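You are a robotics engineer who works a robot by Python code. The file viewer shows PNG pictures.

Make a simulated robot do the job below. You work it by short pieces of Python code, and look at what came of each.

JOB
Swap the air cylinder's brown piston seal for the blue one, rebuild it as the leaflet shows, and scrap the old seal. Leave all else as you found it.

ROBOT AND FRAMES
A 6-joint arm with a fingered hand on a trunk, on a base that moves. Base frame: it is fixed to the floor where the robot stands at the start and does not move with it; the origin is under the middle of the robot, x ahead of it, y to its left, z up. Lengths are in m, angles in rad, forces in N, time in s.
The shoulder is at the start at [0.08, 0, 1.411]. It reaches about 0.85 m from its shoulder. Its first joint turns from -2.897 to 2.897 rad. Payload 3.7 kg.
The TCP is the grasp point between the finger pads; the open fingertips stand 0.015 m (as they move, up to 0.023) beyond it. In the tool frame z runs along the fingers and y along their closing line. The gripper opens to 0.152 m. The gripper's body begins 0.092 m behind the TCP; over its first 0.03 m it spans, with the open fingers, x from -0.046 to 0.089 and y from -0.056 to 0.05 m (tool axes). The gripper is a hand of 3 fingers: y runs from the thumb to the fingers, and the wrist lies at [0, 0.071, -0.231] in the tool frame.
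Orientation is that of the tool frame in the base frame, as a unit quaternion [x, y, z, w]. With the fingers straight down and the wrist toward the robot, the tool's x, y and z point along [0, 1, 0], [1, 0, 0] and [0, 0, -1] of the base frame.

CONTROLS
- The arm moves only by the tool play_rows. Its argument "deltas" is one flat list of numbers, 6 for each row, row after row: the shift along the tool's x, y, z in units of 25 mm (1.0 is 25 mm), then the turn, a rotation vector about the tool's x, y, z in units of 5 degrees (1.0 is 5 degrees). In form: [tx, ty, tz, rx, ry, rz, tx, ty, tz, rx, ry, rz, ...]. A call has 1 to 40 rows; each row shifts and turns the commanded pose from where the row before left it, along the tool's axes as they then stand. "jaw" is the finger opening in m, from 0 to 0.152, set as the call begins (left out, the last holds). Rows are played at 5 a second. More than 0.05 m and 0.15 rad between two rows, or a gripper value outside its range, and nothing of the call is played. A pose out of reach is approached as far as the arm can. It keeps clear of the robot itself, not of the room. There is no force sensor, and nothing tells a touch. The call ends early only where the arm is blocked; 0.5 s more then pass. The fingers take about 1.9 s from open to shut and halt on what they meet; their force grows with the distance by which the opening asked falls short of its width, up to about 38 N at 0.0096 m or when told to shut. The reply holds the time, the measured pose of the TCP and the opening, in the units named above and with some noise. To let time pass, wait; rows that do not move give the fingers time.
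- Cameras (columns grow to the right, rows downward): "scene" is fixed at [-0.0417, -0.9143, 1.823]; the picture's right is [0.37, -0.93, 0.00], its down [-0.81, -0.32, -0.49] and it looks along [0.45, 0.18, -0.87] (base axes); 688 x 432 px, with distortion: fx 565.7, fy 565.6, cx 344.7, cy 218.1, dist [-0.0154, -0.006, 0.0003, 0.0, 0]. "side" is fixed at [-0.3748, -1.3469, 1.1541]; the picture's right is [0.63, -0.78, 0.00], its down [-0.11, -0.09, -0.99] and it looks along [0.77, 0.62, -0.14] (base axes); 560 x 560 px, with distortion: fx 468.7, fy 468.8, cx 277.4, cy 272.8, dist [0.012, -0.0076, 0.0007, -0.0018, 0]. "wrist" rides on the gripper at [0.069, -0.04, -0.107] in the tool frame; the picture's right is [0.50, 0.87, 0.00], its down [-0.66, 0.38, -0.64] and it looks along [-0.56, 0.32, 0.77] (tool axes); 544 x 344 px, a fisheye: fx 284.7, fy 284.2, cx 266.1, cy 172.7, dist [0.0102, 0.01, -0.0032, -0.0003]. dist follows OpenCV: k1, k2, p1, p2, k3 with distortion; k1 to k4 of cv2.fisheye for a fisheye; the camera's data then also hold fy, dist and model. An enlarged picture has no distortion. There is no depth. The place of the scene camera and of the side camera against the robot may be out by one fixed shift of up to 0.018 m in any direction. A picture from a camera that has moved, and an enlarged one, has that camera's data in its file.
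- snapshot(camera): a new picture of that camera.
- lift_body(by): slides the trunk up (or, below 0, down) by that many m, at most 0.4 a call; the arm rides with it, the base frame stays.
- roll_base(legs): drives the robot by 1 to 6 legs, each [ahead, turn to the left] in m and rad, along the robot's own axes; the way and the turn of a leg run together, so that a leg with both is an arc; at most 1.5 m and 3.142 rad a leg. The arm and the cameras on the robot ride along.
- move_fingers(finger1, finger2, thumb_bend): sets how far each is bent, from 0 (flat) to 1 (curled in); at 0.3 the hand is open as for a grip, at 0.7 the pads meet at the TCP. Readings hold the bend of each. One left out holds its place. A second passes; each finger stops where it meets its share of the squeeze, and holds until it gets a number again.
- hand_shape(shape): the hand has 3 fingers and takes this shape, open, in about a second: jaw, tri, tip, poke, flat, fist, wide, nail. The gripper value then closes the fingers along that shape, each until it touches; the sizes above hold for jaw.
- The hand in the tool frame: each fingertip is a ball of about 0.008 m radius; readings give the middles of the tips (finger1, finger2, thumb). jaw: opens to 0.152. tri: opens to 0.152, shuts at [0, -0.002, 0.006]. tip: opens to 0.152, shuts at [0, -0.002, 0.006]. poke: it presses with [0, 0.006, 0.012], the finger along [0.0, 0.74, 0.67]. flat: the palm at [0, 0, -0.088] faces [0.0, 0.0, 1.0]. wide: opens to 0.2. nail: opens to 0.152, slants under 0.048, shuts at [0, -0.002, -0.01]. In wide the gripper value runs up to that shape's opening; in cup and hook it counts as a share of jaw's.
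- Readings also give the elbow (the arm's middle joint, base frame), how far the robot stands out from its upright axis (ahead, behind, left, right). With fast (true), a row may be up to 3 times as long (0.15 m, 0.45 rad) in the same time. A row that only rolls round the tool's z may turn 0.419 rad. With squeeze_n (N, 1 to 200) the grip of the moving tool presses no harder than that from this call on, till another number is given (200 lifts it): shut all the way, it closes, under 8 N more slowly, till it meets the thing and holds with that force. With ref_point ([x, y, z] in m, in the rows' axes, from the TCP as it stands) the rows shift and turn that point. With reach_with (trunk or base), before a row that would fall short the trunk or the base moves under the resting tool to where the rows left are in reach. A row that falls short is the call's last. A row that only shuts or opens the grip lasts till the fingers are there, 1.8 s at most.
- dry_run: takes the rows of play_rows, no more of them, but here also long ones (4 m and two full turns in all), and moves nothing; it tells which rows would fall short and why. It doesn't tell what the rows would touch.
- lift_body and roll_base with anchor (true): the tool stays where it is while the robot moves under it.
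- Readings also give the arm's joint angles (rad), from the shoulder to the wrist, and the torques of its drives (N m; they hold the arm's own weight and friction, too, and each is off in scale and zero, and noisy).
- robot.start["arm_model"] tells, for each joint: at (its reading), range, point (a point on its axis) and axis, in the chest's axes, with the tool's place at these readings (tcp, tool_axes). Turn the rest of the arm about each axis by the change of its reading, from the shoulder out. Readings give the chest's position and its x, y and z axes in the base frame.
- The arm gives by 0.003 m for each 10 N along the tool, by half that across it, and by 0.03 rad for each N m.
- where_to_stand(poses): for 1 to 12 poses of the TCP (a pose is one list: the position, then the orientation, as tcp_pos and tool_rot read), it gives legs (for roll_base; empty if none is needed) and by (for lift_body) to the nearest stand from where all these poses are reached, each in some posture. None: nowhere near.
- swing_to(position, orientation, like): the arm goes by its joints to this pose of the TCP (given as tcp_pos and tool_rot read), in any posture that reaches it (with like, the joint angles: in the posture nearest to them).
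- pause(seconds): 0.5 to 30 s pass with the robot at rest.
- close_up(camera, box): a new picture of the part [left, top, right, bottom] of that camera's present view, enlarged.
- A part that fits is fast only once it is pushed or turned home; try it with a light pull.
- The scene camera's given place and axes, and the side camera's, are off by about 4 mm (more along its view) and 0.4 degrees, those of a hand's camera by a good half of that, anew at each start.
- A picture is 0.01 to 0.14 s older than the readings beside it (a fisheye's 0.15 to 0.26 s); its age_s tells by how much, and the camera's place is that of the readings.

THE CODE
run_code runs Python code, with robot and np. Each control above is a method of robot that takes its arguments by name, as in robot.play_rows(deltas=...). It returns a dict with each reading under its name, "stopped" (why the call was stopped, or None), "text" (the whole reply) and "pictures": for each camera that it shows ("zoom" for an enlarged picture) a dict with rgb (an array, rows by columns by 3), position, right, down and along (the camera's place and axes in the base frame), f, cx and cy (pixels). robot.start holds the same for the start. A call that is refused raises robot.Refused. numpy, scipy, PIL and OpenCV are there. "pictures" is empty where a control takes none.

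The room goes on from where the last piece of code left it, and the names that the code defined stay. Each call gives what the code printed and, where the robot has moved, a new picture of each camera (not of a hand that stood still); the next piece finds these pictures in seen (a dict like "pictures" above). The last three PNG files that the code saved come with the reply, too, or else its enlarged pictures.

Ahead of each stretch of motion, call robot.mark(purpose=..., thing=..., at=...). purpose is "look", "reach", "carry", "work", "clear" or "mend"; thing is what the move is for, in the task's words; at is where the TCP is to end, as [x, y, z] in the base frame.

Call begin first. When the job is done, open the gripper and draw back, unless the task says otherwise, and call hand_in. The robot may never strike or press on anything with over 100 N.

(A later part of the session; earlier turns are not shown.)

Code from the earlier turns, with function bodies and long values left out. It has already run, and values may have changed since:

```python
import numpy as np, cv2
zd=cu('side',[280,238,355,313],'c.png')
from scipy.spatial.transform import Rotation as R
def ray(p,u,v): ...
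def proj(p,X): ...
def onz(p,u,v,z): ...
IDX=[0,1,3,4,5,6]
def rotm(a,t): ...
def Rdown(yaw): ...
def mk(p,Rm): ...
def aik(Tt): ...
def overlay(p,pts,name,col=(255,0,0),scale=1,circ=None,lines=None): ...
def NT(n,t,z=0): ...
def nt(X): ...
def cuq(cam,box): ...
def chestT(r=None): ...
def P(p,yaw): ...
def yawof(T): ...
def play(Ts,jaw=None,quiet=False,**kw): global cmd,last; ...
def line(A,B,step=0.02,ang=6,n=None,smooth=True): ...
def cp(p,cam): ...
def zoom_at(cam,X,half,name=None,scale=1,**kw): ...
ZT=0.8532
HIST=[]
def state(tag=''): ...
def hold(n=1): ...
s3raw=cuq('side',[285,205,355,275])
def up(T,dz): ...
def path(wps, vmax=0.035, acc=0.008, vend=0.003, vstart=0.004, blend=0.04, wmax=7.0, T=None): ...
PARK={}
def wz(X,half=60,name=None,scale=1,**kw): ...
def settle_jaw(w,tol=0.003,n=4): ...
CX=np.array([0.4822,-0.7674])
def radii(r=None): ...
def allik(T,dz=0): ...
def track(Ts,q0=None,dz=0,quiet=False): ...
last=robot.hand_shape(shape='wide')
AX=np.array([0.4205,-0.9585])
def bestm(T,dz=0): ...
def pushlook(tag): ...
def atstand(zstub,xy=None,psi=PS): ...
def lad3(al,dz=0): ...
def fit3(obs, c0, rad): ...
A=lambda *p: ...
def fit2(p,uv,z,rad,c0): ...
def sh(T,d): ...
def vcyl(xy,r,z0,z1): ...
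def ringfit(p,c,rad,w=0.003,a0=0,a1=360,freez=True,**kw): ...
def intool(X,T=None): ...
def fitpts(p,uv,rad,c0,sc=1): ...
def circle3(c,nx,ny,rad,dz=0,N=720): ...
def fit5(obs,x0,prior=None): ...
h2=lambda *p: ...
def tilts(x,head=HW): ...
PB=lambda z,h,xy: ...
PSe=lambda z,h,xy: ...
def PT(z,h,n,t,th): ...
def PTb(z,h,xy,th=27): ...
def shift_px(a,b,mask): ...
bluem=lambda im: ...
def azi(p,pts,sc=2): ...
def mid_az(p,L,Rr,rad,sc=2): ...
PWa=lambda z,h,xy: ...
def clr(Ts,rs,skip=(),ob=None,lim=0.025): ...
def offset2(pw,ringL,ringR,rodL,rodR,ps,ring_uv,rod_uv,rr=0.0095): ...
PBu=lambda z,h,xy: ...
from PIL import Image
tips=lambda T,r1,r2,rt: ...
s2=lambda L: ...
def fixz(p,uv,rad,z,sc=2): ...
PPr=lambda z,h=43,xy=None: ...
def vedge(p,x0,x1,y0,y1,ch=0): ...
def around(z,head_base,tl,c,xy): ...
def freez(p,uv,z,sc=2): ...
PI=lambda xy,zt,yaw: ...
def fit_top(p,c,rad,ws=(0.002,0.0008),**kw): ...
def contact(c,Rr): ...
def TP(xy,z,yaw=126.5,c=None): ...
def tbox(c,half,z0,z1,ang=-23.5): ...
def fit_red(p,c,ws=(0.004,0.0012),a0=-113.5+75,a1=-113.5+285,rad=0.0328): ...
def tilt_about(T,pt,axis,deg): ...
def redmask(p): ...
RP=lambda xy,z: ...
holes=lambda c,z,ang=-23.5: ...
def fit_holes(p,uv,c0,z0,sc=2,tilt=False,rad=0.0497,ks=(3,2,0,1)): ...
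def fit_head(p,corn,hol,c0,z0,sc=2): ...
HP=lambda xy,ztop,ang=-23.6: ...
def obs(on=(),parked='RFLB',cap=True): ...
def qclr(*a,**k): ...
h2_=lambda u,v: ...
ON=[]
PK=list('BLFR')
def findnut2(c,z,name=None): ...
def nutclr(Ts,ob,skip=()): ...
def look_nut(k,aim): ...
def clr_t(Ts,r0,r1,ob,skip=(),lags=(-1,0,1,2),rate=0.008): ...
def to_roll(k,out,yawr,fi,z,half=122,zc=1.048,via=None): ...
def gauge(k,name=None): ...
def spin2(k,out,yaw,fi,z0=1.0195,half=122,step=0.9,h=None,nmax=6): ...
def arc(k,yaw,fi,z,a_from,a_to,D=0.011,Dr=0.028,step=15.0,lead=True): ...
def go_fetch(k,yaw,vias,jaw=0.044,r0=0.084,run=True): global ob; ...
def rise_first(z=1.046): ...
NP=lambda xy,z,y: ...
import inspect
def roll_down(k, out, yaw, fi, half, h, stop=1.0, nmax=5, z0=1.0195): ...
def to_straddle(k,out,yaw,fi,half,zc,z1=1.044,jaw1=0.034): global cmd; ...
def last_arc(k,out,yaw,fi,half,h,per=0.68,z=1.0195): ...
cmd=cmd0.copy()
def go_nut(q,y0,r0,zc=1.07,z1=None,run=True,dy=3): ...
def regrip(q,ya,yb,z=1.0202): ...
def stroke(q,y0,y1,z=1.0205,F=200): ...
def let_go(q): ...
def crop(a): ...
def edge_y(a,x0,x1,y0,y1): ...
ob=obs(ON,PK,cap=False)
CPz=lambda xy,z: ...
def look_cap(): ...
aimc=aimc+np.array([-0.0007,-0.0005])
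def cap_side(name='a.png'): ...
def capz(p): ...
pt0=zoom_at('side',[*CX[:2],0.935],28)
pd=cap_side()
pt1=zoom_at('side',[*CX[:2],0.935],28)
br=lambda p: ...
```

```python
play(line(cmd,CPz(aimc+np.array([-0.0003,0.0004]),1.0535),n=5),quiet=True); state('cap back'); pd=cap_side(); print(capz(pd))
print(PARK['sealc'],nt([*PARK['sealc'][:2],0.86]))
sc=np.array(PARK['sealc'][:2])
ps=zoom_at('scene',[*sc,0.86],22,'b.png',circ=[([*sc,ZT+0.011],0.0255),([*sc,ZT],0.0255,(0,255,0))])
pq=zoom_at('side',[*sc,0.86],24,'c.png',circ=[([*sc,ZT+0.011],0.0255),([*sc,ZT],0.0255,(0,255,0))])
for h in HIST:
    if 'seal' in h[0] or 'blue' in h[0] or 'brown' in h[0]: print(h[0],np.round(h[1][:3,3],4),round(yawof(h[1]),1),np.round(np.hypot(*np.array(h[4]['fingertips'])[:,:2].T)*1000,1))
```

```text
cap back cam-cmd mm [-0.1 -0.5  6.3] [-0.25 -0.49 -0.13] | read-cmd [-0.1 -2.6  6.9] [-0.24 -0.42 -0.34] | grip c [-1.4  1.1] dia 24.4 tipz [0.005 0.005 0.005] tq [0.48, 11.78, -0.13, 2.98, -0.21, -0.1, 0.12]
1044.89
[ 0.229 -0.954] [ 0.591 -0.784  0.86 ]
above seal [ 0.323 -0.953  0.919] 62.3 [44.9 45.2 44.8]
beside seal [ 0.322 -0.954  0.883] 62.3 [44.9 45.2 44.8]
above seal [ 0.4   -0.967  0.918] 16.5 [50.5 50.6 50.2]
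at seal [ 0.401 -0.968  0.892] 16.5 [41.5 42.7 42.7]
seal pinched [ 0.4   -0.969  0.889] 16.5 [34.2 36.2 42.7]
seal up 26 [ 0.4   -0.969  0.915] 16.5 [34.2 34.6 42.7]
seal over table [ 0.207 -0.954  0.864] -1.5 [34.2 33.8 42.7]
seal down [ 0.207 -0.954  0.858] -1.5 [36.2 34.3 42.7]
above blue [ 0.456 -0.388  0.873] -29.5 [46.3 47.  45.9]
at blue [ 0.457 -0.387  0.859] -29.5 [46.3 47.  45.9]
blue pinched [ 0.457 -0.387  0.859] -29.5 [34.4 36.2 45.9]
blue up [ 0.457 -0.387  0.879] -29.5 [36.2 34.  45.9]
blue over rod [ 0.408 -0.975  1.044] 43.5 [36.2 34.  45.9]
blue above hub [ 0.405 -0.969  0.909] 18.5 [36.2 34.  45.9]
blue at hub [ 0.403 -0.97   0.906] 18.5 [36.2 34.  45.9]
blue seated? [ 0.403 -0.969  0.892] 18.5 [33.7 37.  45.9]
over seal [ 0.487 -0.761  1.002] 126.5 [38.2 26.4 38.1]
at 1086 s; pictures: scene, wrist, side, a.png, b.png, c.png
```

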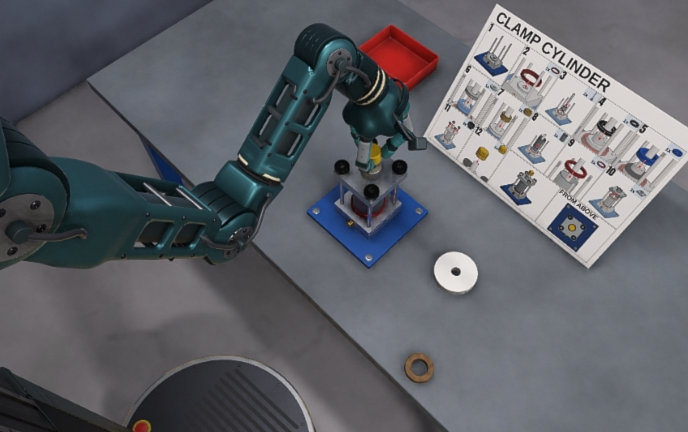

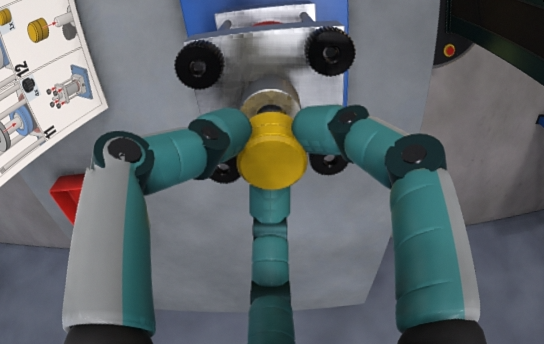

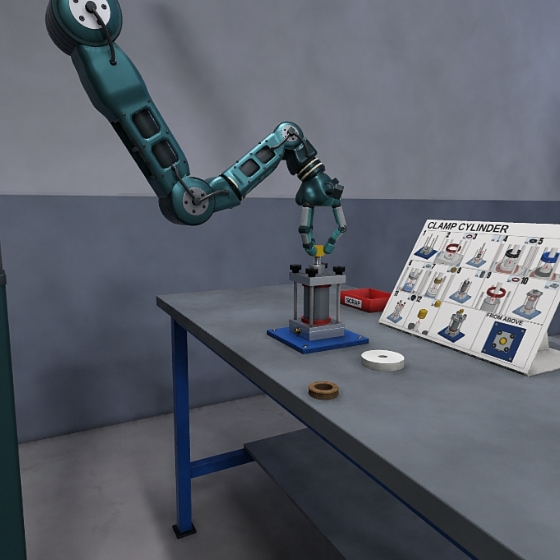

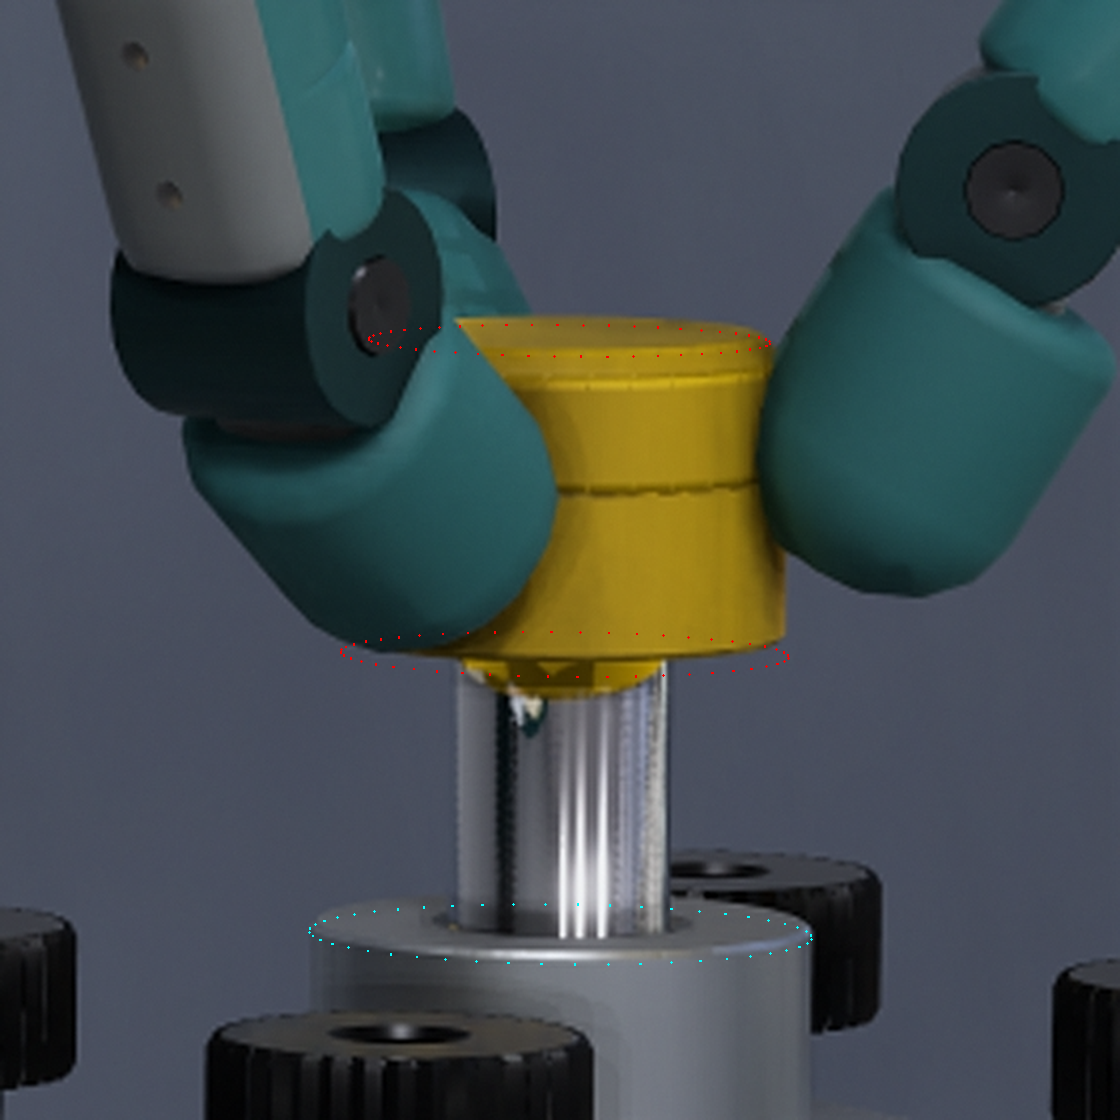

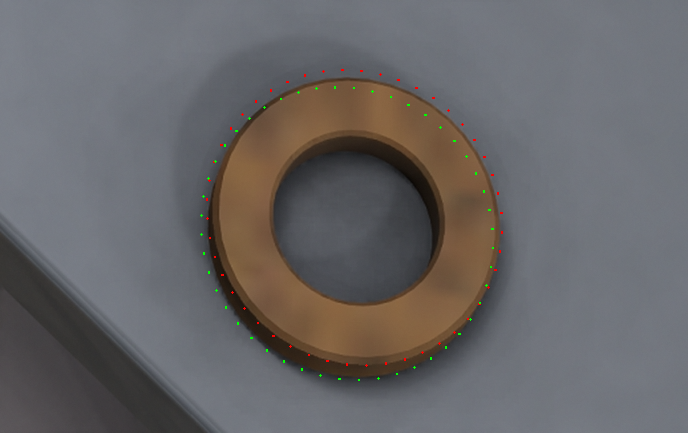

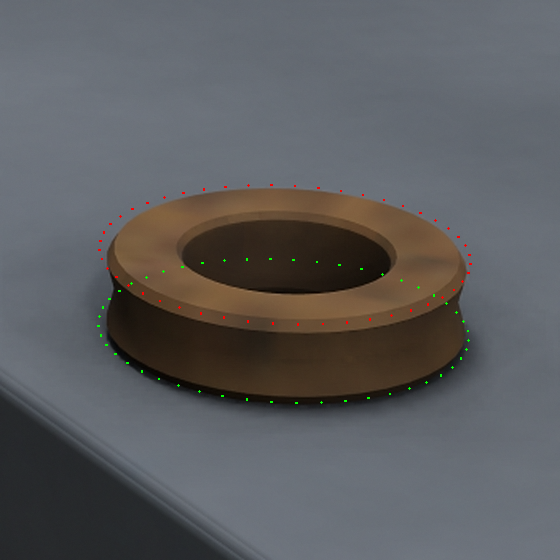

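```python
def Tbin(p,yaw,tilt,dirdeg):
    d=np.radians(dirdeg); ax=np.array([np.sin(d),-np.cos(d),0.0])   # tips lean toward heading dirdeg
    Rm=R.from_rotvec(ax*np.radians(tilt)).as_matrix()@Rdown(np.radians(yaw))
    return mk(np.array(p,float),Rm)
print(np.round(Tbin([0,0,0],90,30,0)[:3,2],2))
pb=NT(1.06,-0.29,0.89); dirb=np.degrees(np.arctan2(pb[1]+0.5765,pb[0]-0.067)); print(pb,dirb)
for dz in (0,-0.1,-0.15,-0.2,-0.25,-0.3,-0.35):
    for tilt in (0,10,20,25,30,35,40,45,50):
        ok=[(y,bestm(Tbin(pb,y,tilt,dirb),dz)) for y in range(-180,180,10)]
        ok=[(y,round(m,2),round(q[3],2)) for y,(m,q) in ok if m>0.08]
        if ok: print(dz,tilt,ok[:14]); break
```

```text
[ 0.5   0.   -0.87]
[ 0.856 -0.689  0.89 ] -8.083393749343356
-0.3 45 [(-180, np.float64(0.39), np.float64(0.43)), (-170, np.float64(0.31), np.float64(0.35)), (160, np.float64(0.37), np.float64(0.41)), (170, np.float64(0.19), np.float64(0.44))]
-0.35 40 [(-180, np.float64(0.28), np.float64(0.51)), (-170, np.float64(0.41), np.float64(0.45)), (150, np.float64(0.37), np.float64(0.4)), (160, np.float64(0.46), np.float64(0.49))]
at 1086 s; pictures: none, as the robot has not moved
```

```python
QAT=np.array(robot.start['arm_model']['at'])
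def fk2(q):
    T=np.eye(4); ps=[];axs=[]
    for i in IDX:
        ps.append(T[:3,:3]@PT[i]+T[:3,3]); axs.append(T[:3,:3]@AX[i]/np.linalg.norm(AX[i]))
        E=np.eye(4); E[:3,:3]=rotm(AX[i],q[i]-QAT[i]); E[:3,3]=PT[i]-E[:3,:3]@PT[i]; T=T@E
    return T,np.array(ps),np.array(axs)
def armpts(q,dz=0):
    Cc=chestT().copy(); Cc[2,3]+=dz; _,ps,axs=fk2(q); W=ps@Cc[:3,:3].T+Cc[:3,3]
    sh_,el,f1,wr=W[1],W[2],W[3],W[4]; out=[]
    for s in np.linspace(0,1,7): out.append([*(sh_+(el-sh_)*s),0.07])
    out.append([*el,0.078])
    for s in np.linspace(0,1,3): out.append([*(el+(f1-el)*s),0.06])
    for s in np.linspace(0,1,6): out.append([*(f1+(wr-f1)*s),0.052])
    return np.array(out)
print(np.round(armpts(np.array(last['joint angles']))[7],3),last['elbow'])
ob=obs(ON,PK,cap=False); ob['capon']=vcyl(CX,0.016,1.044,1.067)
def armclr(q,dz):
    H=armpts(q,dz); r={k_:(f(H[:,:3])-H[:,3]).min() for k_,f in ob.items()}; k_=min(r,key=r.get); return k_,round(float(r[k_])*1000)
for n_,t_ in ((1.065,-0.28),(1.065,-0.26)):
  pb=NT(n_,t_,0.885); dirb=np.degrees(np.arctan2(pb[1]+0.5765,pb[0]-0.067))
  for dz in (-0.25,-0.3,-0.35,-0.4):
    for tilt in range(30,66,3):
        ok=[]
        for y in range(130,200,5):
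            for m,q_ in allik(Tbin(pb,y,tilt,dirb),dz):
                if m>0.1 and q_[3]>0.3 and q_[5]<0 and q_[6]<0: ok.append((y,round(m,2),np.round(q_,2),armclr(q_,dz)))
        if ok: print(n_,t_,dz,tilt,[(o[0],o[3]) for o in ok],ok[0][2]); break
for y in range(40,111,10): print(y,[ (round(m,2),np.round(q_,2)) for m,q_ in allik(P([*sc,0.866],y)) if q_[5]<0 and m>0])
```

```text
Traceback (most recent call last):
  File "code382", line 16, in <module>
    print(np.round(armpts(np.array(last['joint angles']))[7],3),last['elbow'])
                   ~~~~~~^^^^^^^^^^^^^^^^^^^^^^^^^^^^^^^^
  File "code382", line 9, in armpts
    Cc=chestT().copy(); Cc[2,3]+=dz; _,ps,axs=fk2(q); W=ps@Cc[:3,:3].T+Cc[:3,3]
                                              ~~~^^^
  File "code382", line 5, in fk2
    ps.append(T[:3,:3]@PT[i]+T[:3,3]); axs.append(T[:3,:3]@AX[i]/np.linalg.norm(AX[i]))
                       ~~^^^
TypeError: 'function' object is not subscriptable
at 1086 s; pictures: none, as the robot has not moved
```

```python
AM_=robot.start['arm_model']; PT_=np.array(AM_['point']); AX_=np.array(AM_['axis'])
def fk2(q):
    T=np.eye(4); ps=[];axs=[]
    for i in (0,1,3,4,5,6):
        ax=AX_[i]/np.linalg.norm(AX_[i]); ps.append(T[:3,:3]@PT_[i]+T[:3,3]); axs.append(T[:3,:3]@ax)
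        E=np.eye(4); E[:3,:3]=R.from_rotvec(ax*(q[i]-QAT[i])).as_matrix(); E[:3,3]=PT_[i]-E[:3,:3]@PT_[i]; T=T@E
    return T,np.array(ps),np.array(axs)
print(np.round(armpts(np.array(last['joint angles']))[7],3),last['elbow'])
ob=obs(ON,PK,cap=False); ob['capon']=vcyl(CX,0.016,1.044,1.067)
def armclr(q,dz):
    H=armpts(q,dz); r={k_:(f(H[:,:3])-H[:,3]).min() for k_,f in ob.items()}; k_=min(r,key=r.get); return k_,round(float(r[k_])*1000)
for n_,t_ in ((1.065,-0.28),(1.065,-0.26)):
  pb=NT(n_,t_,0.885); dirb=np.degrees(np.arctan2(pb[1]+0.5765,pb[0]-0.067))
  for dz in (-0.25,-0.3,-0.35,-0.4):
    for tilt in range(30,66,3):
        ok=[]
        for y in range(130,200,5):
            for m,q_ in allik(Tbin(pb,y,tilt,dirb),dz):
                if m>0.1 and q_[3]>0.3 and q_[5]<0 and q_[6]<0: ok.append((y,round(m,2),np.round(q_,2),armclr(q_,dz)))
        if ok: print(n_,t_,dz,tilt,[(o[0],o[3]) for o in ok],ok[0][2]); break
for y in range(40,111,10): print(y,[ (round(m,2),np.round(q_,2)) for m,q_ in allik(P([*sc,0.866],y)) if q_[5]<0 and m>0])
```

```text
[ 0.229 -0.632  1.158  0.078] [0.2301, -0.6346, 1.1558]
1.065 -0.28 -0.35 42 [(165, ('nutL', 25))] [-0.22  1.26  0.    0.34 -0.51 -0.2  -2.53]
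1.065 -0.28 -0.4 39 [(165, ('nutL', 27))] [-0.22  1.37  0.    0.33 -0.3  -0.34 -2.75]
1.065 -0.26 -0.35 48 [(155, ('headp', 45)), (160, ('headp', 41)), (165, ('headp', 37)), (170, ('headp', 33))] [-0.27  1.23  0.    0.35 -1.32 -0.26 -1.57]
1.065 -0.26 -0.4 42 [(165, ('headp', 36))] [-0.25  1.35  0.    0.34 -0.43 -0.29 -2.61]
40 [(np.float64(0.54), array([ 0.66,  0.31,  0.  ,  1.23, -0.7 , -1.47, -1.64]))]
50 [(np.float64(0.64), array([ 0.66,  0.26,  0.  ,  1.29, -0.68, -1.37, -1.8 ]))]
60 [(np.float64(0.74), array([ 0.68,  0.23,  0.  ,  1.35, -0.64, -1.27, -1.96]))]
70 [(np.float64(0.84), array([ 0.69,  0.19,  0.  ,  1.39, -0.57, -1.17, -2.14]))]
80 [(np.float64(0.67), array([ 0.72,  0.17,  0.  ,  1.43, -0.48, -1.08, -2.33]))]
90 [(np.float64(0.45), array([ 0.75,  0.15,  0.  ,  1.46, -0.37, -1.  , -2.55]))]
100 [(np.float64(0.21), array([ 0.78,  0.13,  0.  ,  1.48, -0.22, -0.94, -2.79]))]
110 []
at 1086 s; pictures: none, as the robot has not moved
```

```python
psd=cp(robot.snapshot(camera='side')['pictures']['side'],'side')
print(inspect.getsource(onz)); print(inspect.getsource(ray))
pz_=cp(cuq('side',[140,280,420,560]),'side'); Image.fromarray(np.clip((pz_['rgb']/255.)**0.6*255*1.2,0,255).astype(np.uint8)).resize((1120,1120),Image.LANCZOS).save('a.png')
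print('leg foot',nt(onz(psd,(184,532),0.0)),'table corner',nt(onz(psd,(157,296),ZT)))
psc_=cp(robot.snapshot(camera='scene')['pictures']['scene'],'scene')
print('leg foot scene',nt(onz(psc_,(203,245),0.0)),'corner',nt(onz(psc_,(88,80),ZT)))
pz2_=cp(cuq('scene',[0,230,340,432]),'scene'); Image.fromarray(pz2_['rgb']).save('b.png')
```

```text
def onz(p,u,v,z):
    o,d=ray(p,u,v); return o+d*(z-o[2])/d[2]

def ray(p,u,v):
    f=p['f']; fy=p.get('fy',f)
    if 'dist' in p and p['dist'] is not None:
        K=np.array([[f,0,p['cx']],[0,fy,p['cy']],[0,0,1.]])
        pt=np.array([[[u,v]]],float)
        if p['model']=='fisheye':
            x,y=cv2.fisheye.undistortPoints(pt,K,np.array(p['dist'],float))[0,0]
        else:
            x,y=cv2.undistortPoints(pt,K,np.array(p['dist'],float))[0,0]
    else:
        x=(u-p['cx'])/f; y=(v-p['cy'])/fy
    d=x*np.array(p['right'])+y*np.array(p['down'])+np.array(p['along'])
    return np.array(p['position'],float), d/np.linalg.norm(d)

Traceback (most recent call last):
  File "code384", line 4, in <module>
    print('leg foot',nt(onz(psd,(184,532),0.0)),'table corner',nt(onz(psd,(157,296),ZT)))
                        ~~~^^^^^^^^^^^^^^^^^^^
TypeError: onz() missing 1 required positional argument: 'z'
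at 1086 s; pictures: a.png
```

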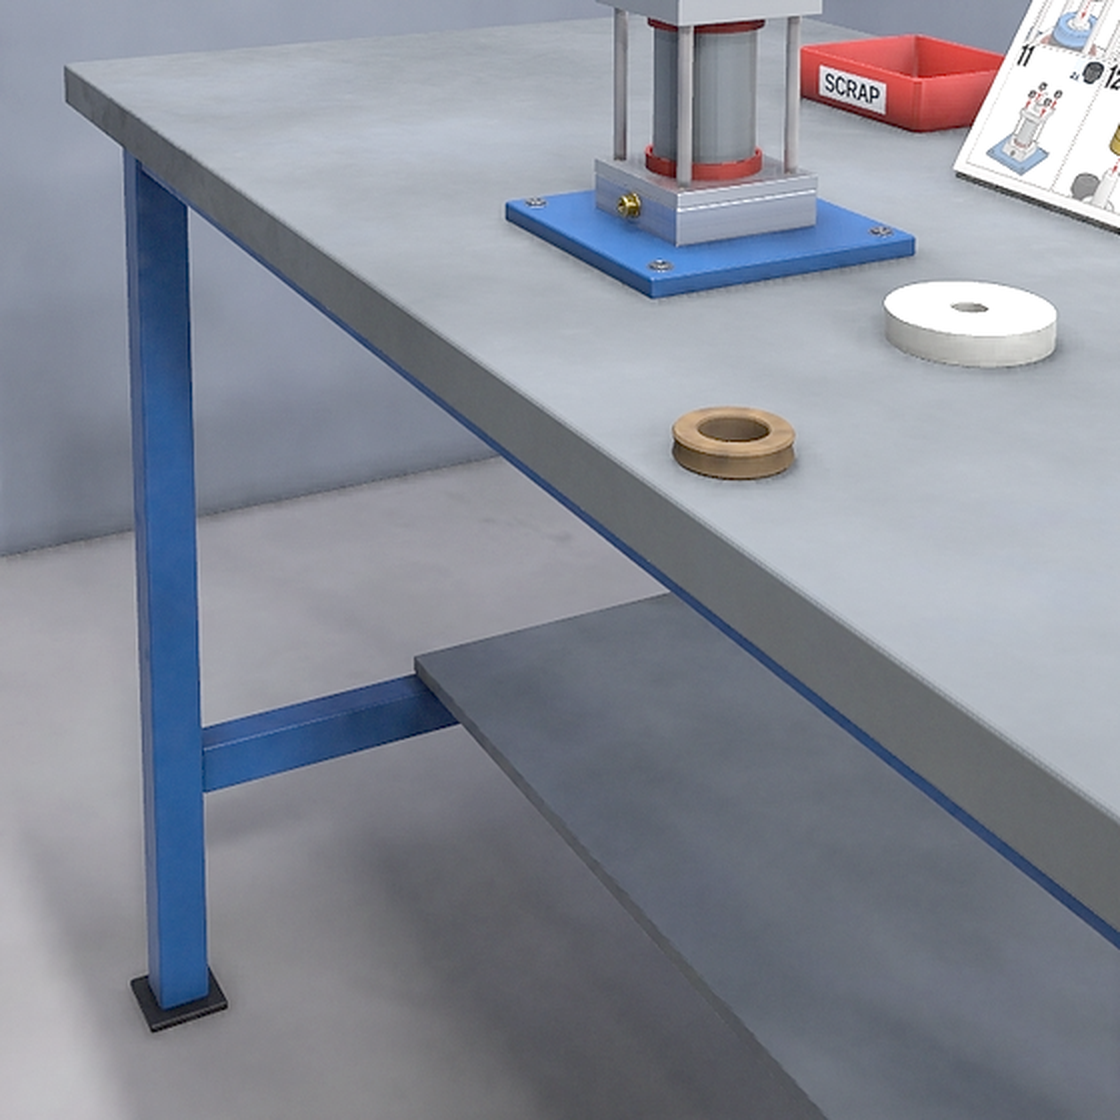

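```python
leg=nt(onz(pz_,181/2,1005/2,0.005)); print('leg foot',leg,'table corner',nt(onz(pz_,65/2,66/2,ZT)))
def on_t(p,u,v,t):
    o,d=ray(p,u,v); a=nt(o); b=nt(o+d); s=(t-a[1])/(b[1]-a[1]); return a+s*(b-a)
for t_ in (leg[1]+0.02,leg[1]): print('shelf corner',on_t(pz_,415/2,657/2,t_))
zs=on_t(pz_,415/2,657/2,leg[1]+0.02)[2]; print('shelf edge',nt(onz(pz_,700/2,965/2,zs)),nt(onz(pz_,810/2,1095/2,zs)))
psc_=cp(robot.snapshot(camera='scene')['pictures']['scene'],'scene')
print('leg foot scene',nt(onz(psc_,203,245,0.0)),'corner',nt(onz(psc_,88,80,ZT)))
pz2_=cp(cuq('scene',[0,230,340,432]),'scene'); Image.fromarray(pz2_['rgb']).resize((1376,866),Image.LANCZOS).save('b.png')
print('robot',nt([-0.0065,-0.5502,0]))
for zb in (0.15,0.2,0.25,0.3): print(zb,[round(float(np.linalg.norm(onz(psc_,u,v,zb)[:2]-np.array([-0.0065,-0.5502]))),3) for u,v in ((215,355),(290,388),(140,405))])
print(robot.where_to_stand(poses=[list(NT(1.07,-0.28,0.885))+list(R.from_matrix(Tbin([0,0,0],150,15,-8)[:3,:3]).as_quat())])['text'])
```

```text
leg foot [0.612 0.121 0.005] table corner [0.55  0.179 0.853]
shelf corner [0.85  0.141 0.269]
shelf corner [0.842 0.121 0.28 ]
shelf edge [ 0.854 -0.356  0.269] [ 0.85  -0.496  0.269]
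leg foot scene [0.608 0.128 0.   ] corner [0.552 0.182 0.853]
robot [ 0.213 -0.507  0.   ]
0.15 [0.292, 0.262, 0.288]
0.2 [0.277, 0.257, 0.268]
0.25 [0.262, 0.253, 0.248]
0.3 [0.247, 0.25, 0.228]
legs: [[0.0, 0.321], [0.2372, 0.0], [0.0, -0.321]]
by: -0.2
at 1086 s; pictures: scene, wrist, side, b.png
```

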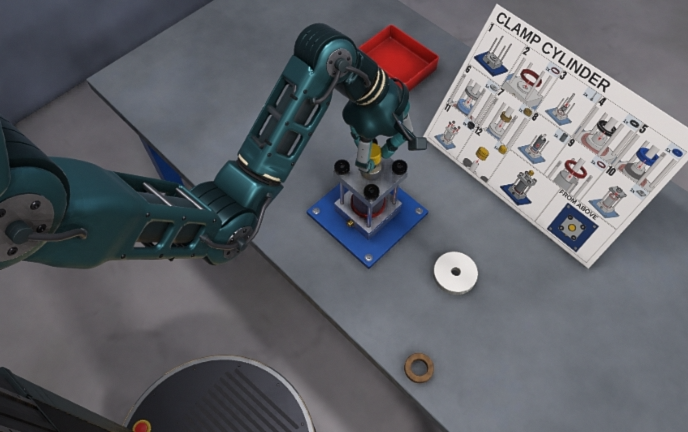

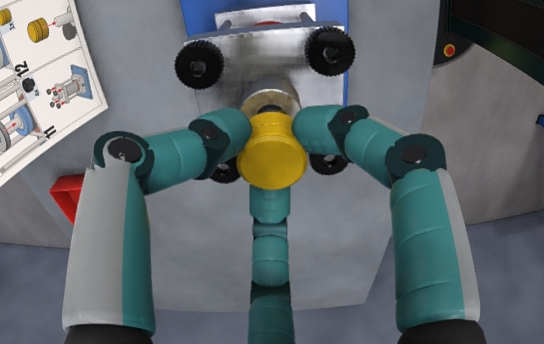

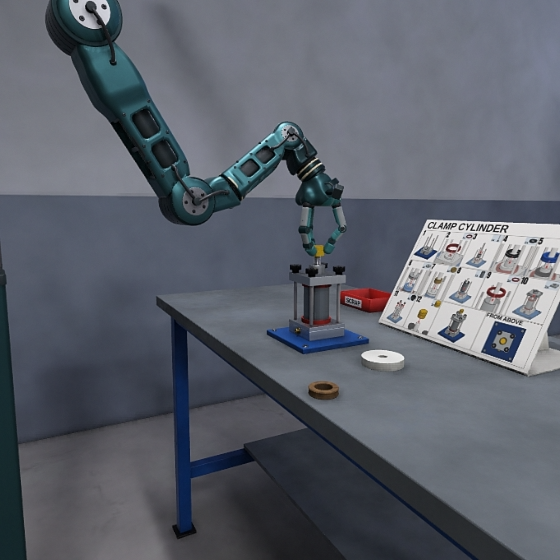

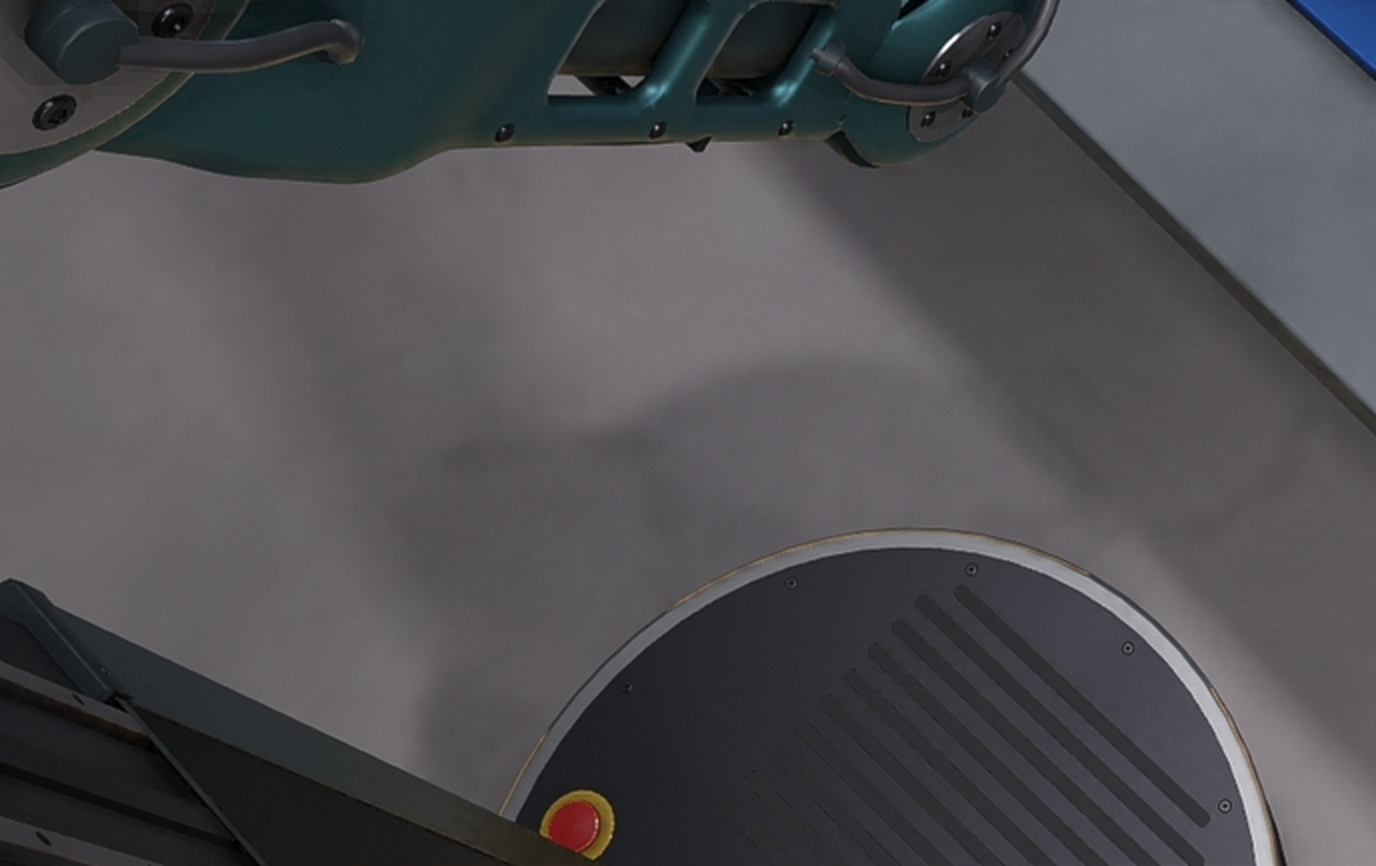

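```python
ys=62; sc=np.array([0.2292,-0.9546]); A_=P([*(sc+np.array([0.001,-0.001])),0.893],ys)
a=cmd.copy(); a[2,3]=1.090
T1=[up(cmd,0.004)]+path([a],vmax=0.014,vstart=0.005,vend=0.012,T=up(cmd,0.004))
Ts=path([P(NT(0.715,-0.56,1.105),114),P(NT(0.62,-0.735,1.03),76),up(A_,0.05),(A_,0.012)],vmax=0.032,vstart=0.008,blend=[0.02,0.05,0.025],T=a)
m=track(T1+Ts); c=clr_t(Ts,0.032,0.046,ob,skip=('pseal',)); print(c)
q_=np.array(last['joint angles']); w=[]
for T in T1+Ts:
    q_=min(allik(T),key=lambda t:np.abs(t[1]-q_).sum())[1]; w.append(armclr(q_,0))
print(min(w,key=lambda t:t[1]))
assert m>0.05 and c[0]>0.005 and min(x[1] for x in w)>20
robot.mark(purpose='clear',thing='yellow cap',at=list(a[:3,3]))
play([up(cmd,0.004)],quiet=True)
play(hold(1),jaw=0.048,squeeze_n=200,quiet=True); settle_jaw(0.048,tol=0.006); print(radii())
play(T1[1:],quiet=True)
robot.mark(purpose='reach',thing='old brown seal',at=[*sc,0.866])
play(Ts,jaw=0.076,quiet=True); state('above old seal'); print(radii())
pw=wz([*sc,0.864],80,'a.png',circ=[([*sc,ZT+0.0105],0.0248),([*sc,ZT+0.011],0.0145)])
pd=cap_side('b.png'); print(capz(pd),{s:gauge(s) for s in 'FBLR'})
pbin=zoom_at('scene',NT(1.08,-0.28,0.87),48,'c.png',scale=2)
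```

```text
rows 23 min margin 0.18 @7 max jump 0.08 min |q6| 1.33 end q [ 0.679  0.219  0.     1.46  -0.609 -1.33  -2.056]
(np.float64(0.012852555148459597), ('capon', 0, 'f2.2', 1, np.float64(0.032)))
('capon', 152)
[0.032 0.033 0.032]
above old seal cam-cmd mm [-1.   1.1  1.1] [ 0.23 -0.21 -0.03] | read-cmd [ 0.6 -0.2  1.9] [ 0.14 -0.39  0.09] | grip c [-0.2  0.4] dia 76.5 tipz [0.006 0.005 0.006] tq [0.87, 12.0, 0.02, 4.9, -0.55, 0.29, 0.15]
[0.046 0.047 0.046]
nan {'F': 6.0, 'B': -0.21, 'L': 0.01, 'R': -0.11}
at 1094 s; pictures: scene, wrist, side, a.png, b.png, c.png
```

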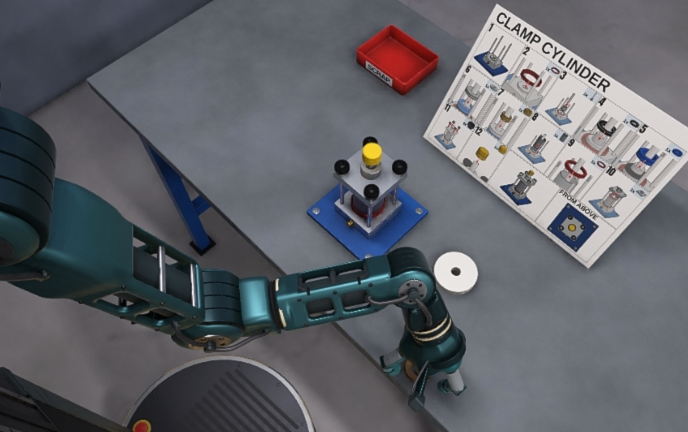

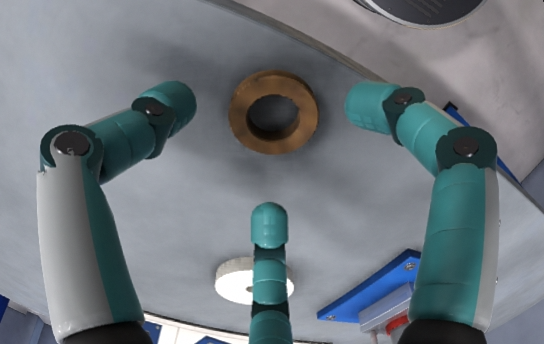

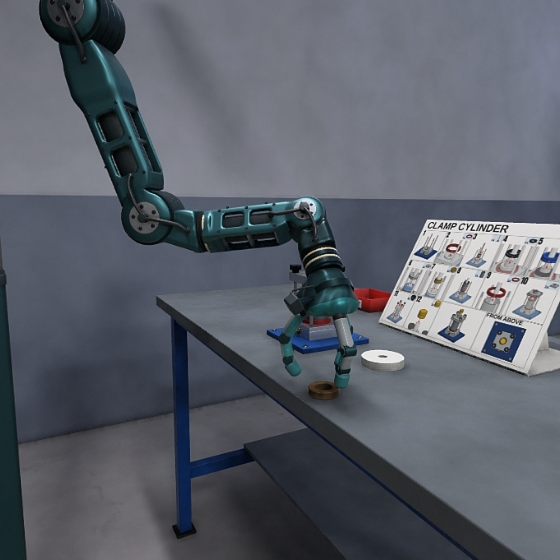

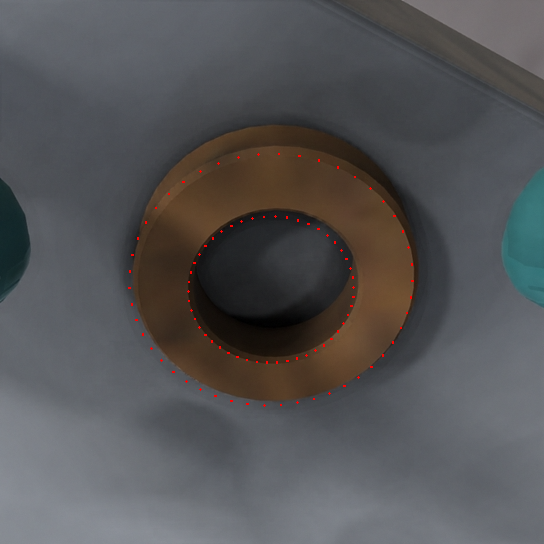

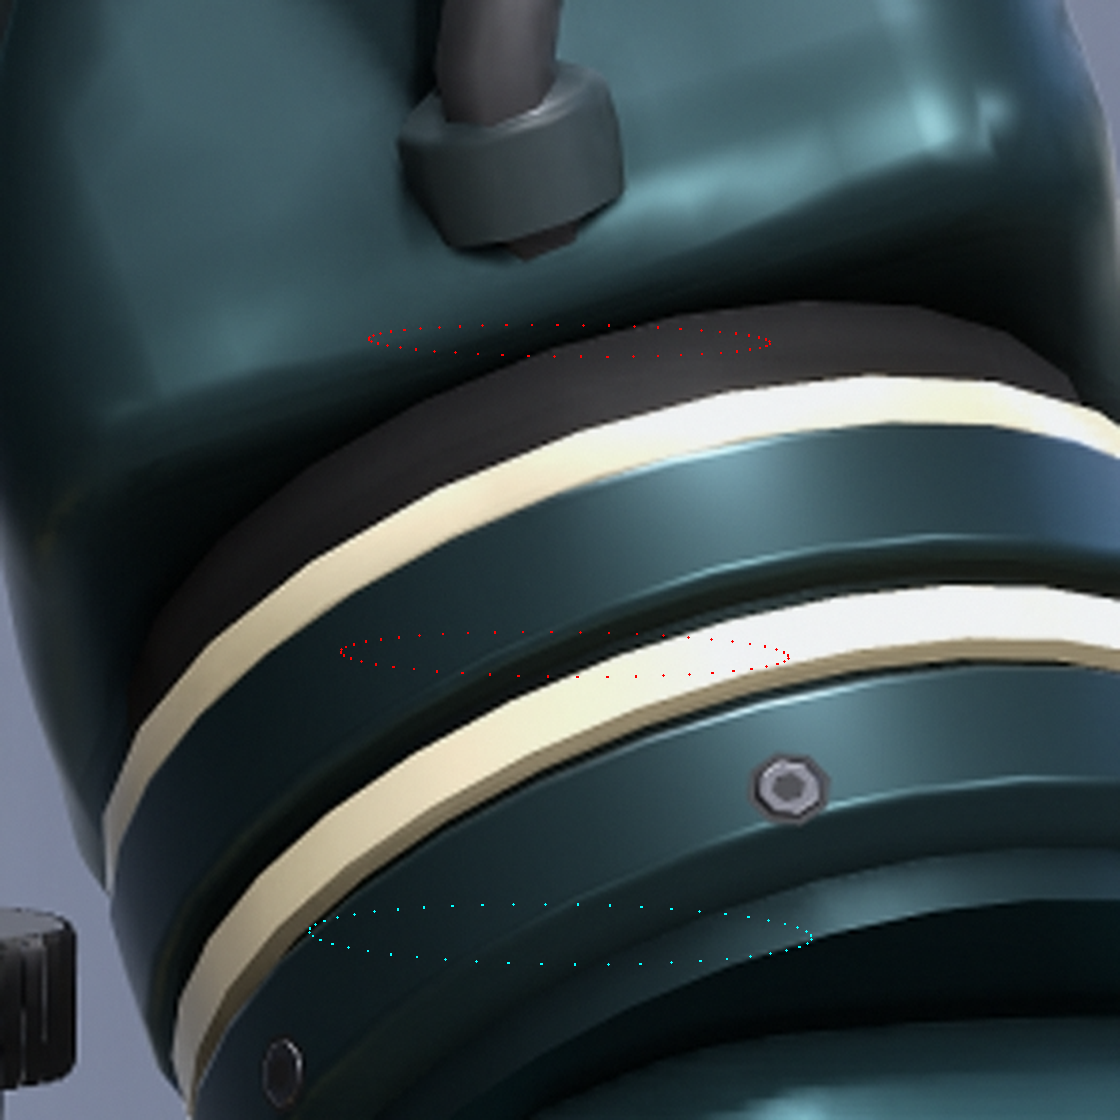

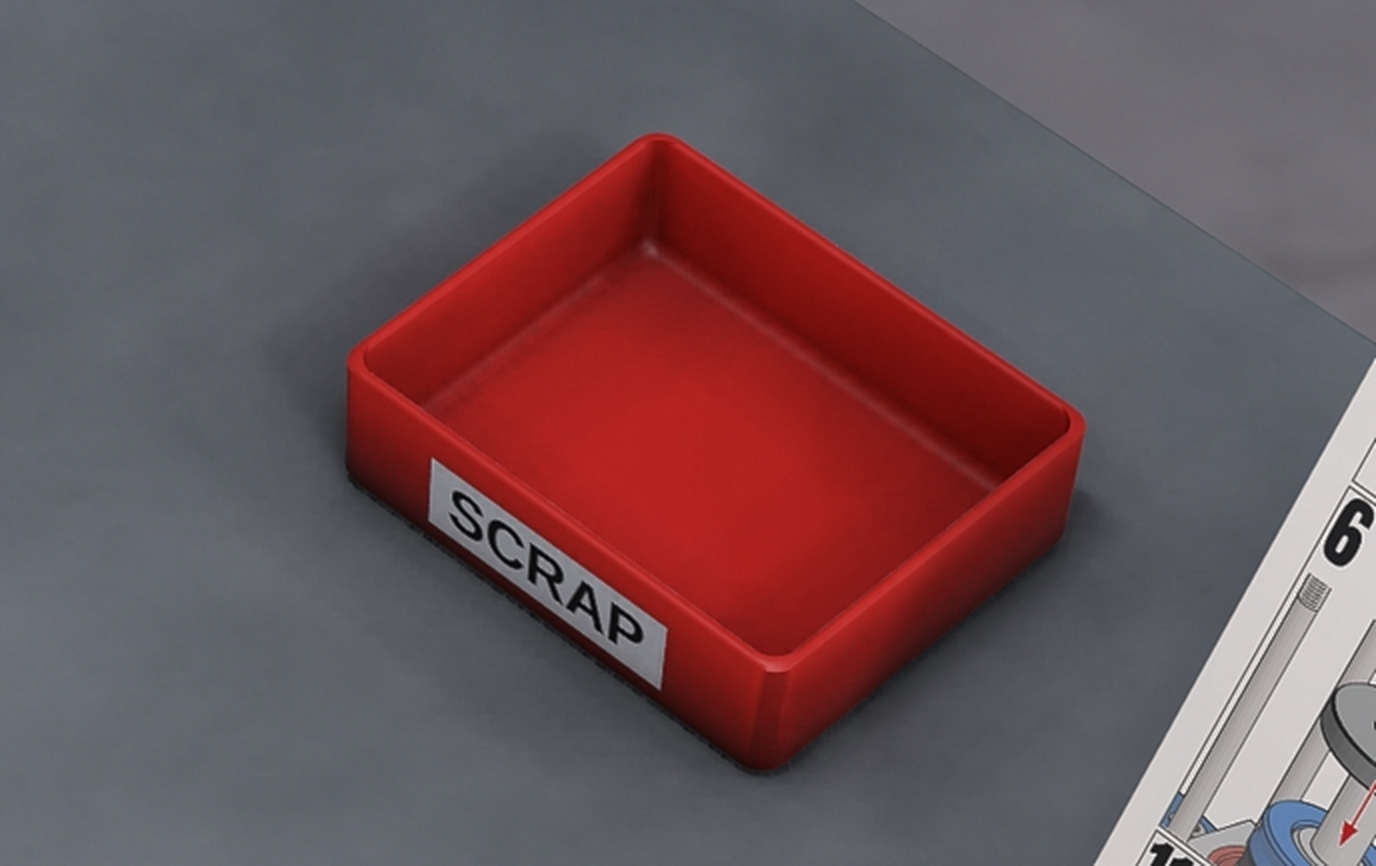

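```python
b0=onz(pbin,765/2,772/2,ZT)
zs_=np.linspace(0.87,0.92,51); e=[np.linalg.norm(proj(pbin,[b0[0],b0[1],z_])[0]-np.array([772,675])/2) for z_ in zs_]; zr=zs_[int(np.argmin(e))]; print('rim z',zr,min(e))
BC=np.array([nt(onz(pbin,u/2,v/2,zr)) for u,v in ((657,135),(1078,418),(770,664),(358,357))]); print(np.round(BC,3))
binc=BC.mean(0)[:2]; e1=BC[0]-BC[3]+BC[1]-BC[2]; print('centre',binc,'axis deg',np.degrees(np.arctan2(e1[1],e1[0])),'size',np.linalg.norm(BC[0]-BC[3]),np.linalg.norm(BC[0]-BC[1]))
x0=np.array(last['robot x, y, heading']); C0=chestT()
def drive(x,legs):
    x=np.array(x,float)
    for d,a in legs:
        if abs(a)<1e-6: x[:2]+=d*np.array([np.cos(x[2]),np.sin(x[2])])
        else: x[:2]+=d/a*np.array([np.sin(x[2]+a)-np.sin(x[2]),-np.cos(x[2]+a)+np.cos(x[2])])
        x[2]+=a
    return x
def bT(x): return mk([x[0],x[1],0],R.from_euler('z',x[2]).as_matrix())
def ikC(T,Cc): return [(m,q) for m,q in aik(np.linalg.inv(Cc)@T) if q[3]>0 and abs(q[0])<2 and q[5]<0]
def armC(q,Cc):
    _,ps,axs=fk2(q); W=ps@Cc[:3,:3].T+Cc[:3,3]; sh_,el,f1,wr=W[1],W[2],W[3],W[4]
    H=np.array([[*(sh_+(el-sh_)*s),0.07] for s in np.linspace(0,1,7)]+[[*el,0.078]]+[[*(el+(f1-el)*s),0.06] for s in (0,.5,1)]+[[*(f1+(wr-f1)*s),0.052] for s in np.linspace(0,1,6)])
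    r={k_:(f(H[:,:3])-H[:,3]).min() for k_,f in ob.items() if k_!='pseal'}; k_=min(r,key=r.get); return k_,round(float(r[k_])*1000)
pB=NT(binc[0],binc[1],0.872)
for legs in ([(0.22,0.6)],[(0.25,0.6)],[(0.28,0.6)],[(0.28,0.75)],[(0.31,0.75)]):
    x1=drive(x0,legs); D=bT(x1)@np.linalg.inv(bT(x0))
    for dz in (-0.15,-0.2,-0.25,-0.3):
        Cc=D@C0; Cc[2,3]+=dz; ok=[]
        for y in range(60,200,15):
            o=ikC(P(pB,y),Cc)
            if o and o[0][0]>0.15: ok.append((y,round(o[0][0],2),round(o[0][1][3],2),armC(o[0][1],Cc)))
        if ok: print(legs,np.round(nt([*x1[:2],0])[:2],3),dz,ok)
```

```text
rim z 0.888 3.1296895903032316
[[ 1.14  -0.212  0.888]
 [ 1.141 -0.354  0.888]
 [ 1.026 -0.354  0.888]
 [ 1.028 -0.212  0.888]]
centre [ 1.084 -0.283] axis deg -0.02246862699930013 size 0.11185285879055941 0.14266100757150424
[(0.22, 0.6)] [ 0.415 -0.428] -0.15 [(120, np.float64(0.45), np.float64(0.49), ('nutB', 129)), (135, np.float64(0.57), np.float64(0.71), ('nutB', 103)), (150, np.float64(0.23), np.float64(0.8), ('nutB', 88)), (180, np.float64(0.2), np.float64(0.81), ('nutB', 72)), (195, np.float64(0.54), np.float64(0.72), ('nutB', 73))]
[(0.22, 0.6)] [ 0.415 -0.428] -0.2 [(105, np.float64(0.45), np.float64(0.48), ('nutB', 123)), (120, np.float64(0.72), np.float64(0.75), ('nutB', 96)), (135, np.float64(0.48), np.float64(0.89), ('nutB', 80)), (150, np.float64(0.18), np.float64(0.97), ('nutB', 68)), (180, np.float64(0.16), np.float64(0.97), ('nutB', 50)), (195, np.float64(0.46), np.float64(0.9), ('nutB', 45))]
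[(0.22, 0.6)] [ 0.415 -0.428] -0.25 [(105, np.float64(0.52), np.float64(0.69), ('nutB', 99)), (120, np.float64(0.58), np.float64(0.88), ('nutB', 84)), (135, np.float64(0.43), np.float64(1.0), ('nutB', 72)), (150, np.float64(0.15), np.float64(1.07), ('nutB', 62)), (195, np.float64(0.4), np.float64(1.01), ('nutB', 35))]
[(0.22, 0.6)] [ 0.415 -0.428] -0.3 [(90, np.float64(0.39), np.float64(0.48), ('nutL', 100)), (105, np.float64(0.41), np.float64(0.78), ('nutL', 84)), (120, np.float64(0.47), np.float64(0.95), ('nutL', 75)), (135, np.float64(0.38), np.float64(1.06), ('nutL', 67)), (195, np.float64(0.36), np.float64(1.07), ('nutB', 34))]
[(0.25, 0.6)] [ 0.443 -0.418] -0.15 [(90, np.float64(0.3), np.float64(0.34), ('leaflet', 150)), (105, np.float64(0.65), np.float64(0.72), ('nutB', 118)), (120, np.float64(0.74), np.float64(0.9), ('nutB', 99)), (135, np.float64(0.49), np.float64(1.01), ('nutB', 85)), (150, np.float64(0.18), np.float64(1.07), ('nutB', 74)), (180, np.float64(0.18), np.float64(1.07), ('nutB', 58)), (195, np.float64(0.49), np.float64(1.01), ('nutB', 53))]
[(0.25, 0.6)] [ 0.443 -0.418] -0.2 [(90, np.float64(0.43), np.float64(0.7), ('nutB', 115)), (105, np.float64(0.5), np.float64(0.9), ('nutB', 98)), (120, np.float64(0.59), np.float64(1.04), ('nutB', 85)), (135, np.float64(0.43), np.float64(1.14), ('nutB', 75)), (195, np.float64(0.42), np.float64(1.14), ('nutB', 39))]
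[(0.25, 0.6)] [ 0.443 -0.418] -0.25 [(75, np.float64(0.24), np.float64(0.57), ('nutL', 118)), (90, np.float64(0.3), np.float64(0.84), ('nutL', 102)), (105, np.float64(0.38), np.float64(1.01), ('nutL', 91)), (120, np.float64(0.47), np.float64(1.14), ('nutL', 83)), (135, np.float64(0.37), np.float64(1.23), ('nutL', 75)), (195, np.float64(0.37), np.float64(1.23), ('nutB', 38))]
[(0.25, 0.6)] [ 0.443 -0.418] -0.3 [(90, np.float64(0.2), np.float64(0.91), ('nutL', 87)), (105, np.float64(0.29), np.float64(1.07), ('table', 74)), (120, np.float64(0.36), np.float64(1.19), ('table', 58)), (135, np.float64(0.33), np.float64(1.28), ('table', 46)), (195, np.float64(0.33), np.float64(1.28), ('nutL', 41))]
[(0.28, 0.6)] [ 0.47  -0.407] -0.15 [(75, np.float64(0.36), np.float64(0.62), ('nutB', 140)), (90, np.float64(0.43), np.float64(0.85), ('nutB', 117)), (105, np.float64(0.54), np.float64(1.02), ('nutB', 102)), (120, np.float64(0.64), np.float64(1.14), ('nutB', 90)), (135, np.float64(0.44), np.float64(1.22), ('nutB', 80)), (180, np.float64(0.17), np.float64(1.27), ('nutB', 54)), (195, np.float64(0.46), np.float64(1.21), ('nutB', 47))]
[(0.28, 0.6)] [ 0.47  -0.407] -0.2 [(75, np.float64(0.21), np.float64(0.83), ('nutB', 117)), (90, np.float64(0.3), np.float64(1.01), ('nutB', 104)), (105, np.float64(0.4), np.float64(1.15), ('nutB', 94)), (120, np.float64(0.5), np.float64(1.26), ('nutB', 85)), (135, np.float64(0.38), np.float64(1.34), ('nutB', 77)), (195, np.float64(0.4), np.float64(1.33), ('nutB', 42))]
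[(0.28, 0.6)] [ 0.47  -0.407] -0.25 [(90, np.float64(0.19), np.float64(1.11), ('table', 92)), (105, np.float64(0.29), np.float64(1.24), ('table', 75)), (120, np.float64(0.38), np.float64(1.34), ('table', 61)), (135, np.float64(0.33), np.float64(1.41), ('table', 52)), (195, np.float64(0.35), np.float64(1.41), ('nutB', 45))]
[(0.28, 0.6)] [ 0.47  -0.407] -0.3 [(105, np.float64(0.19), np.float64(1.29), ('table', 45)), (120, np.float64(0.27), np.float64(1.39), ('table', 32)), (135, np.float64(0.29), np.float64(1.46), ('table', 23)), (195, np.float64(0.3), np.float64(1.45), ('table', 24))]
[(0.28, 0.75)] [ 0.46  -0.389] -0.15 [(75, np.float64(0.26), np.float64(0.3), ('leaflet', 160)), (90, np.float64(0.52), np.float64(0.72), ('nutB', 138)), (105, np.float64(0.61), np.float64(0.91), ('nutB', 120)), (120, np.float64(0.69), np.float64(1.04), ('nutB', 108)), (135, np.float64(0.4), np.float64(1.13), ('nutB', 97)), (180, np.float64(0.24), np.float64(1.16), ('nutB', 71)), (195, np.float64(0.54), np.float64(1.09), ('nutB', 66))]
[(0.28, 0.75)] [ 0.46  -0.389] -0.2 [(75, np.float64(0.3), np.float64(0.69), ('nutB', 136)), (90, np.float64(0.38), np.float64(0.9), ('nutB', 120)), (105, np.float64(0.47), np.float64(1.06), ('nutB', 109)), (120, np.float64(0.56), np.float64(1.17), ('nutB', 100)), (135, np.float64(0.34), np.float64(1.25), ('nutB', 91)), (180, np.float64(0.2), np.float64(1.28), ('nutB', 64)), (195, np.float64(0.47), np.float64(1.22), ('nutB', 56))]
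[(0.28, 0.75)] [ 0.46  -0.389] -0.25 [(75, np.float64(0.18), np.float64(0.83), ('nutB', 124)), (90, np.float64(0.26), np.float64(1.01), ('table', 105)), (105, np.float64(0.36), np.float64(1.15), ('table', 86)), (120, np.float64(0.44), np.float64(1.26), ('table', 72)), (135, np.float64(0.3), np.float64(1.33), ('table', 62)), (180, np.float64(0.17), np.float64(1.36), ('table', 59)), (195, np.float64(0.41), np.float64(1.3), ('nutB', 56))]
[(0.28, 0.75)] [ 0.46  -0.389] -0.3 [(90, np.float64(0.17), np.float64(1.07), ('table', 74)), (105, np.float64(0.26), np.float64(1.21), ('table', 56)), (120, np.float64(0.33), np.float64(1.31), ('table', 42)), (135, np.float64(0.26), np.float64(1.38), ('table', 33)), (195, np.float64(0.36), np.float64(1.35), ('table', 37))]
[(0.31, 0.75)] [ 0.486 -0.376] -0.15 [(60, np.float64(0.25), np.float64(0.6), ('leaflet', 158)), (75, np.float64(0.32), np.float64(0.84), ('nutB', 140)), (90, np.float64(0.42), np.float64(1.01), ('nutB', 126)), (105, np.float64(0.53), np.float64(1.14), ('nutB', 115)), (120, np.float64(0.63), np.float64(1.24), ('nutB', 106)), (135, np.float64(0.35), np.float64(1.31), ('nutB', 97)), (180, np.float64(0.24), np.float64(1.33), ('nutB', 72)), (195, np.float64(0.52), np.float64(1.27), ('nutB', 65))]
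[(0.31, 0.75)] [ 0.486 -0.376] -0.2 [(75, np.float64(0.18), np.float64(1.0), ('nutB', 127)), (90, np.float64(0.29), np.float64(1.14), ('table', 111)), (105, np.float64(0.4), np.float64(1.26), ('table', 95)), (120, np.float64(0.49), np.float64(1.36), ('table', 84)), (135, np.float64(0.3), np.float64(1.42), ('table', 76)), (180, np.float64(0.2), np.float64(1.44), ('nutB', 70)), (195, np.float64(0.46), np.float64(1.38), ('nutB', 62))]
[(0.31, 0.75)] [ 0.486 -0.376] -0.25 [(90, np.float64(0.18), np.float64(1.23), ('table', 75)), (105, np.float64(0.28), np.float64(1.34), ('table', 61)), (120, np.float64(0.36), np.float64(1.43), ('table', 49)), (135, np.float64(0.26), np.float64(1.5), ('table', 42)), (180, np.float64(0.17), np.float64(1.51), ('table', 40)), (195, np.float64(0.39), np.float64(1.46), ('table', 46))]
[(0.31, 0.75)] [ 0.486 -0.376] -0.3 [(105, np.float64(0.18), np.float64(1.39), ('table', 32)), (120, np.float64(0.25), np.float64(1.48), ('table', 21)), (135, np.float64(0.22), np.float64(1.54), ('table', 13)), (195, np.float64(0.27), np.float64(1.51), ('table', 18))]
at 1094 s; pictures: none, as the robot has not moved
```

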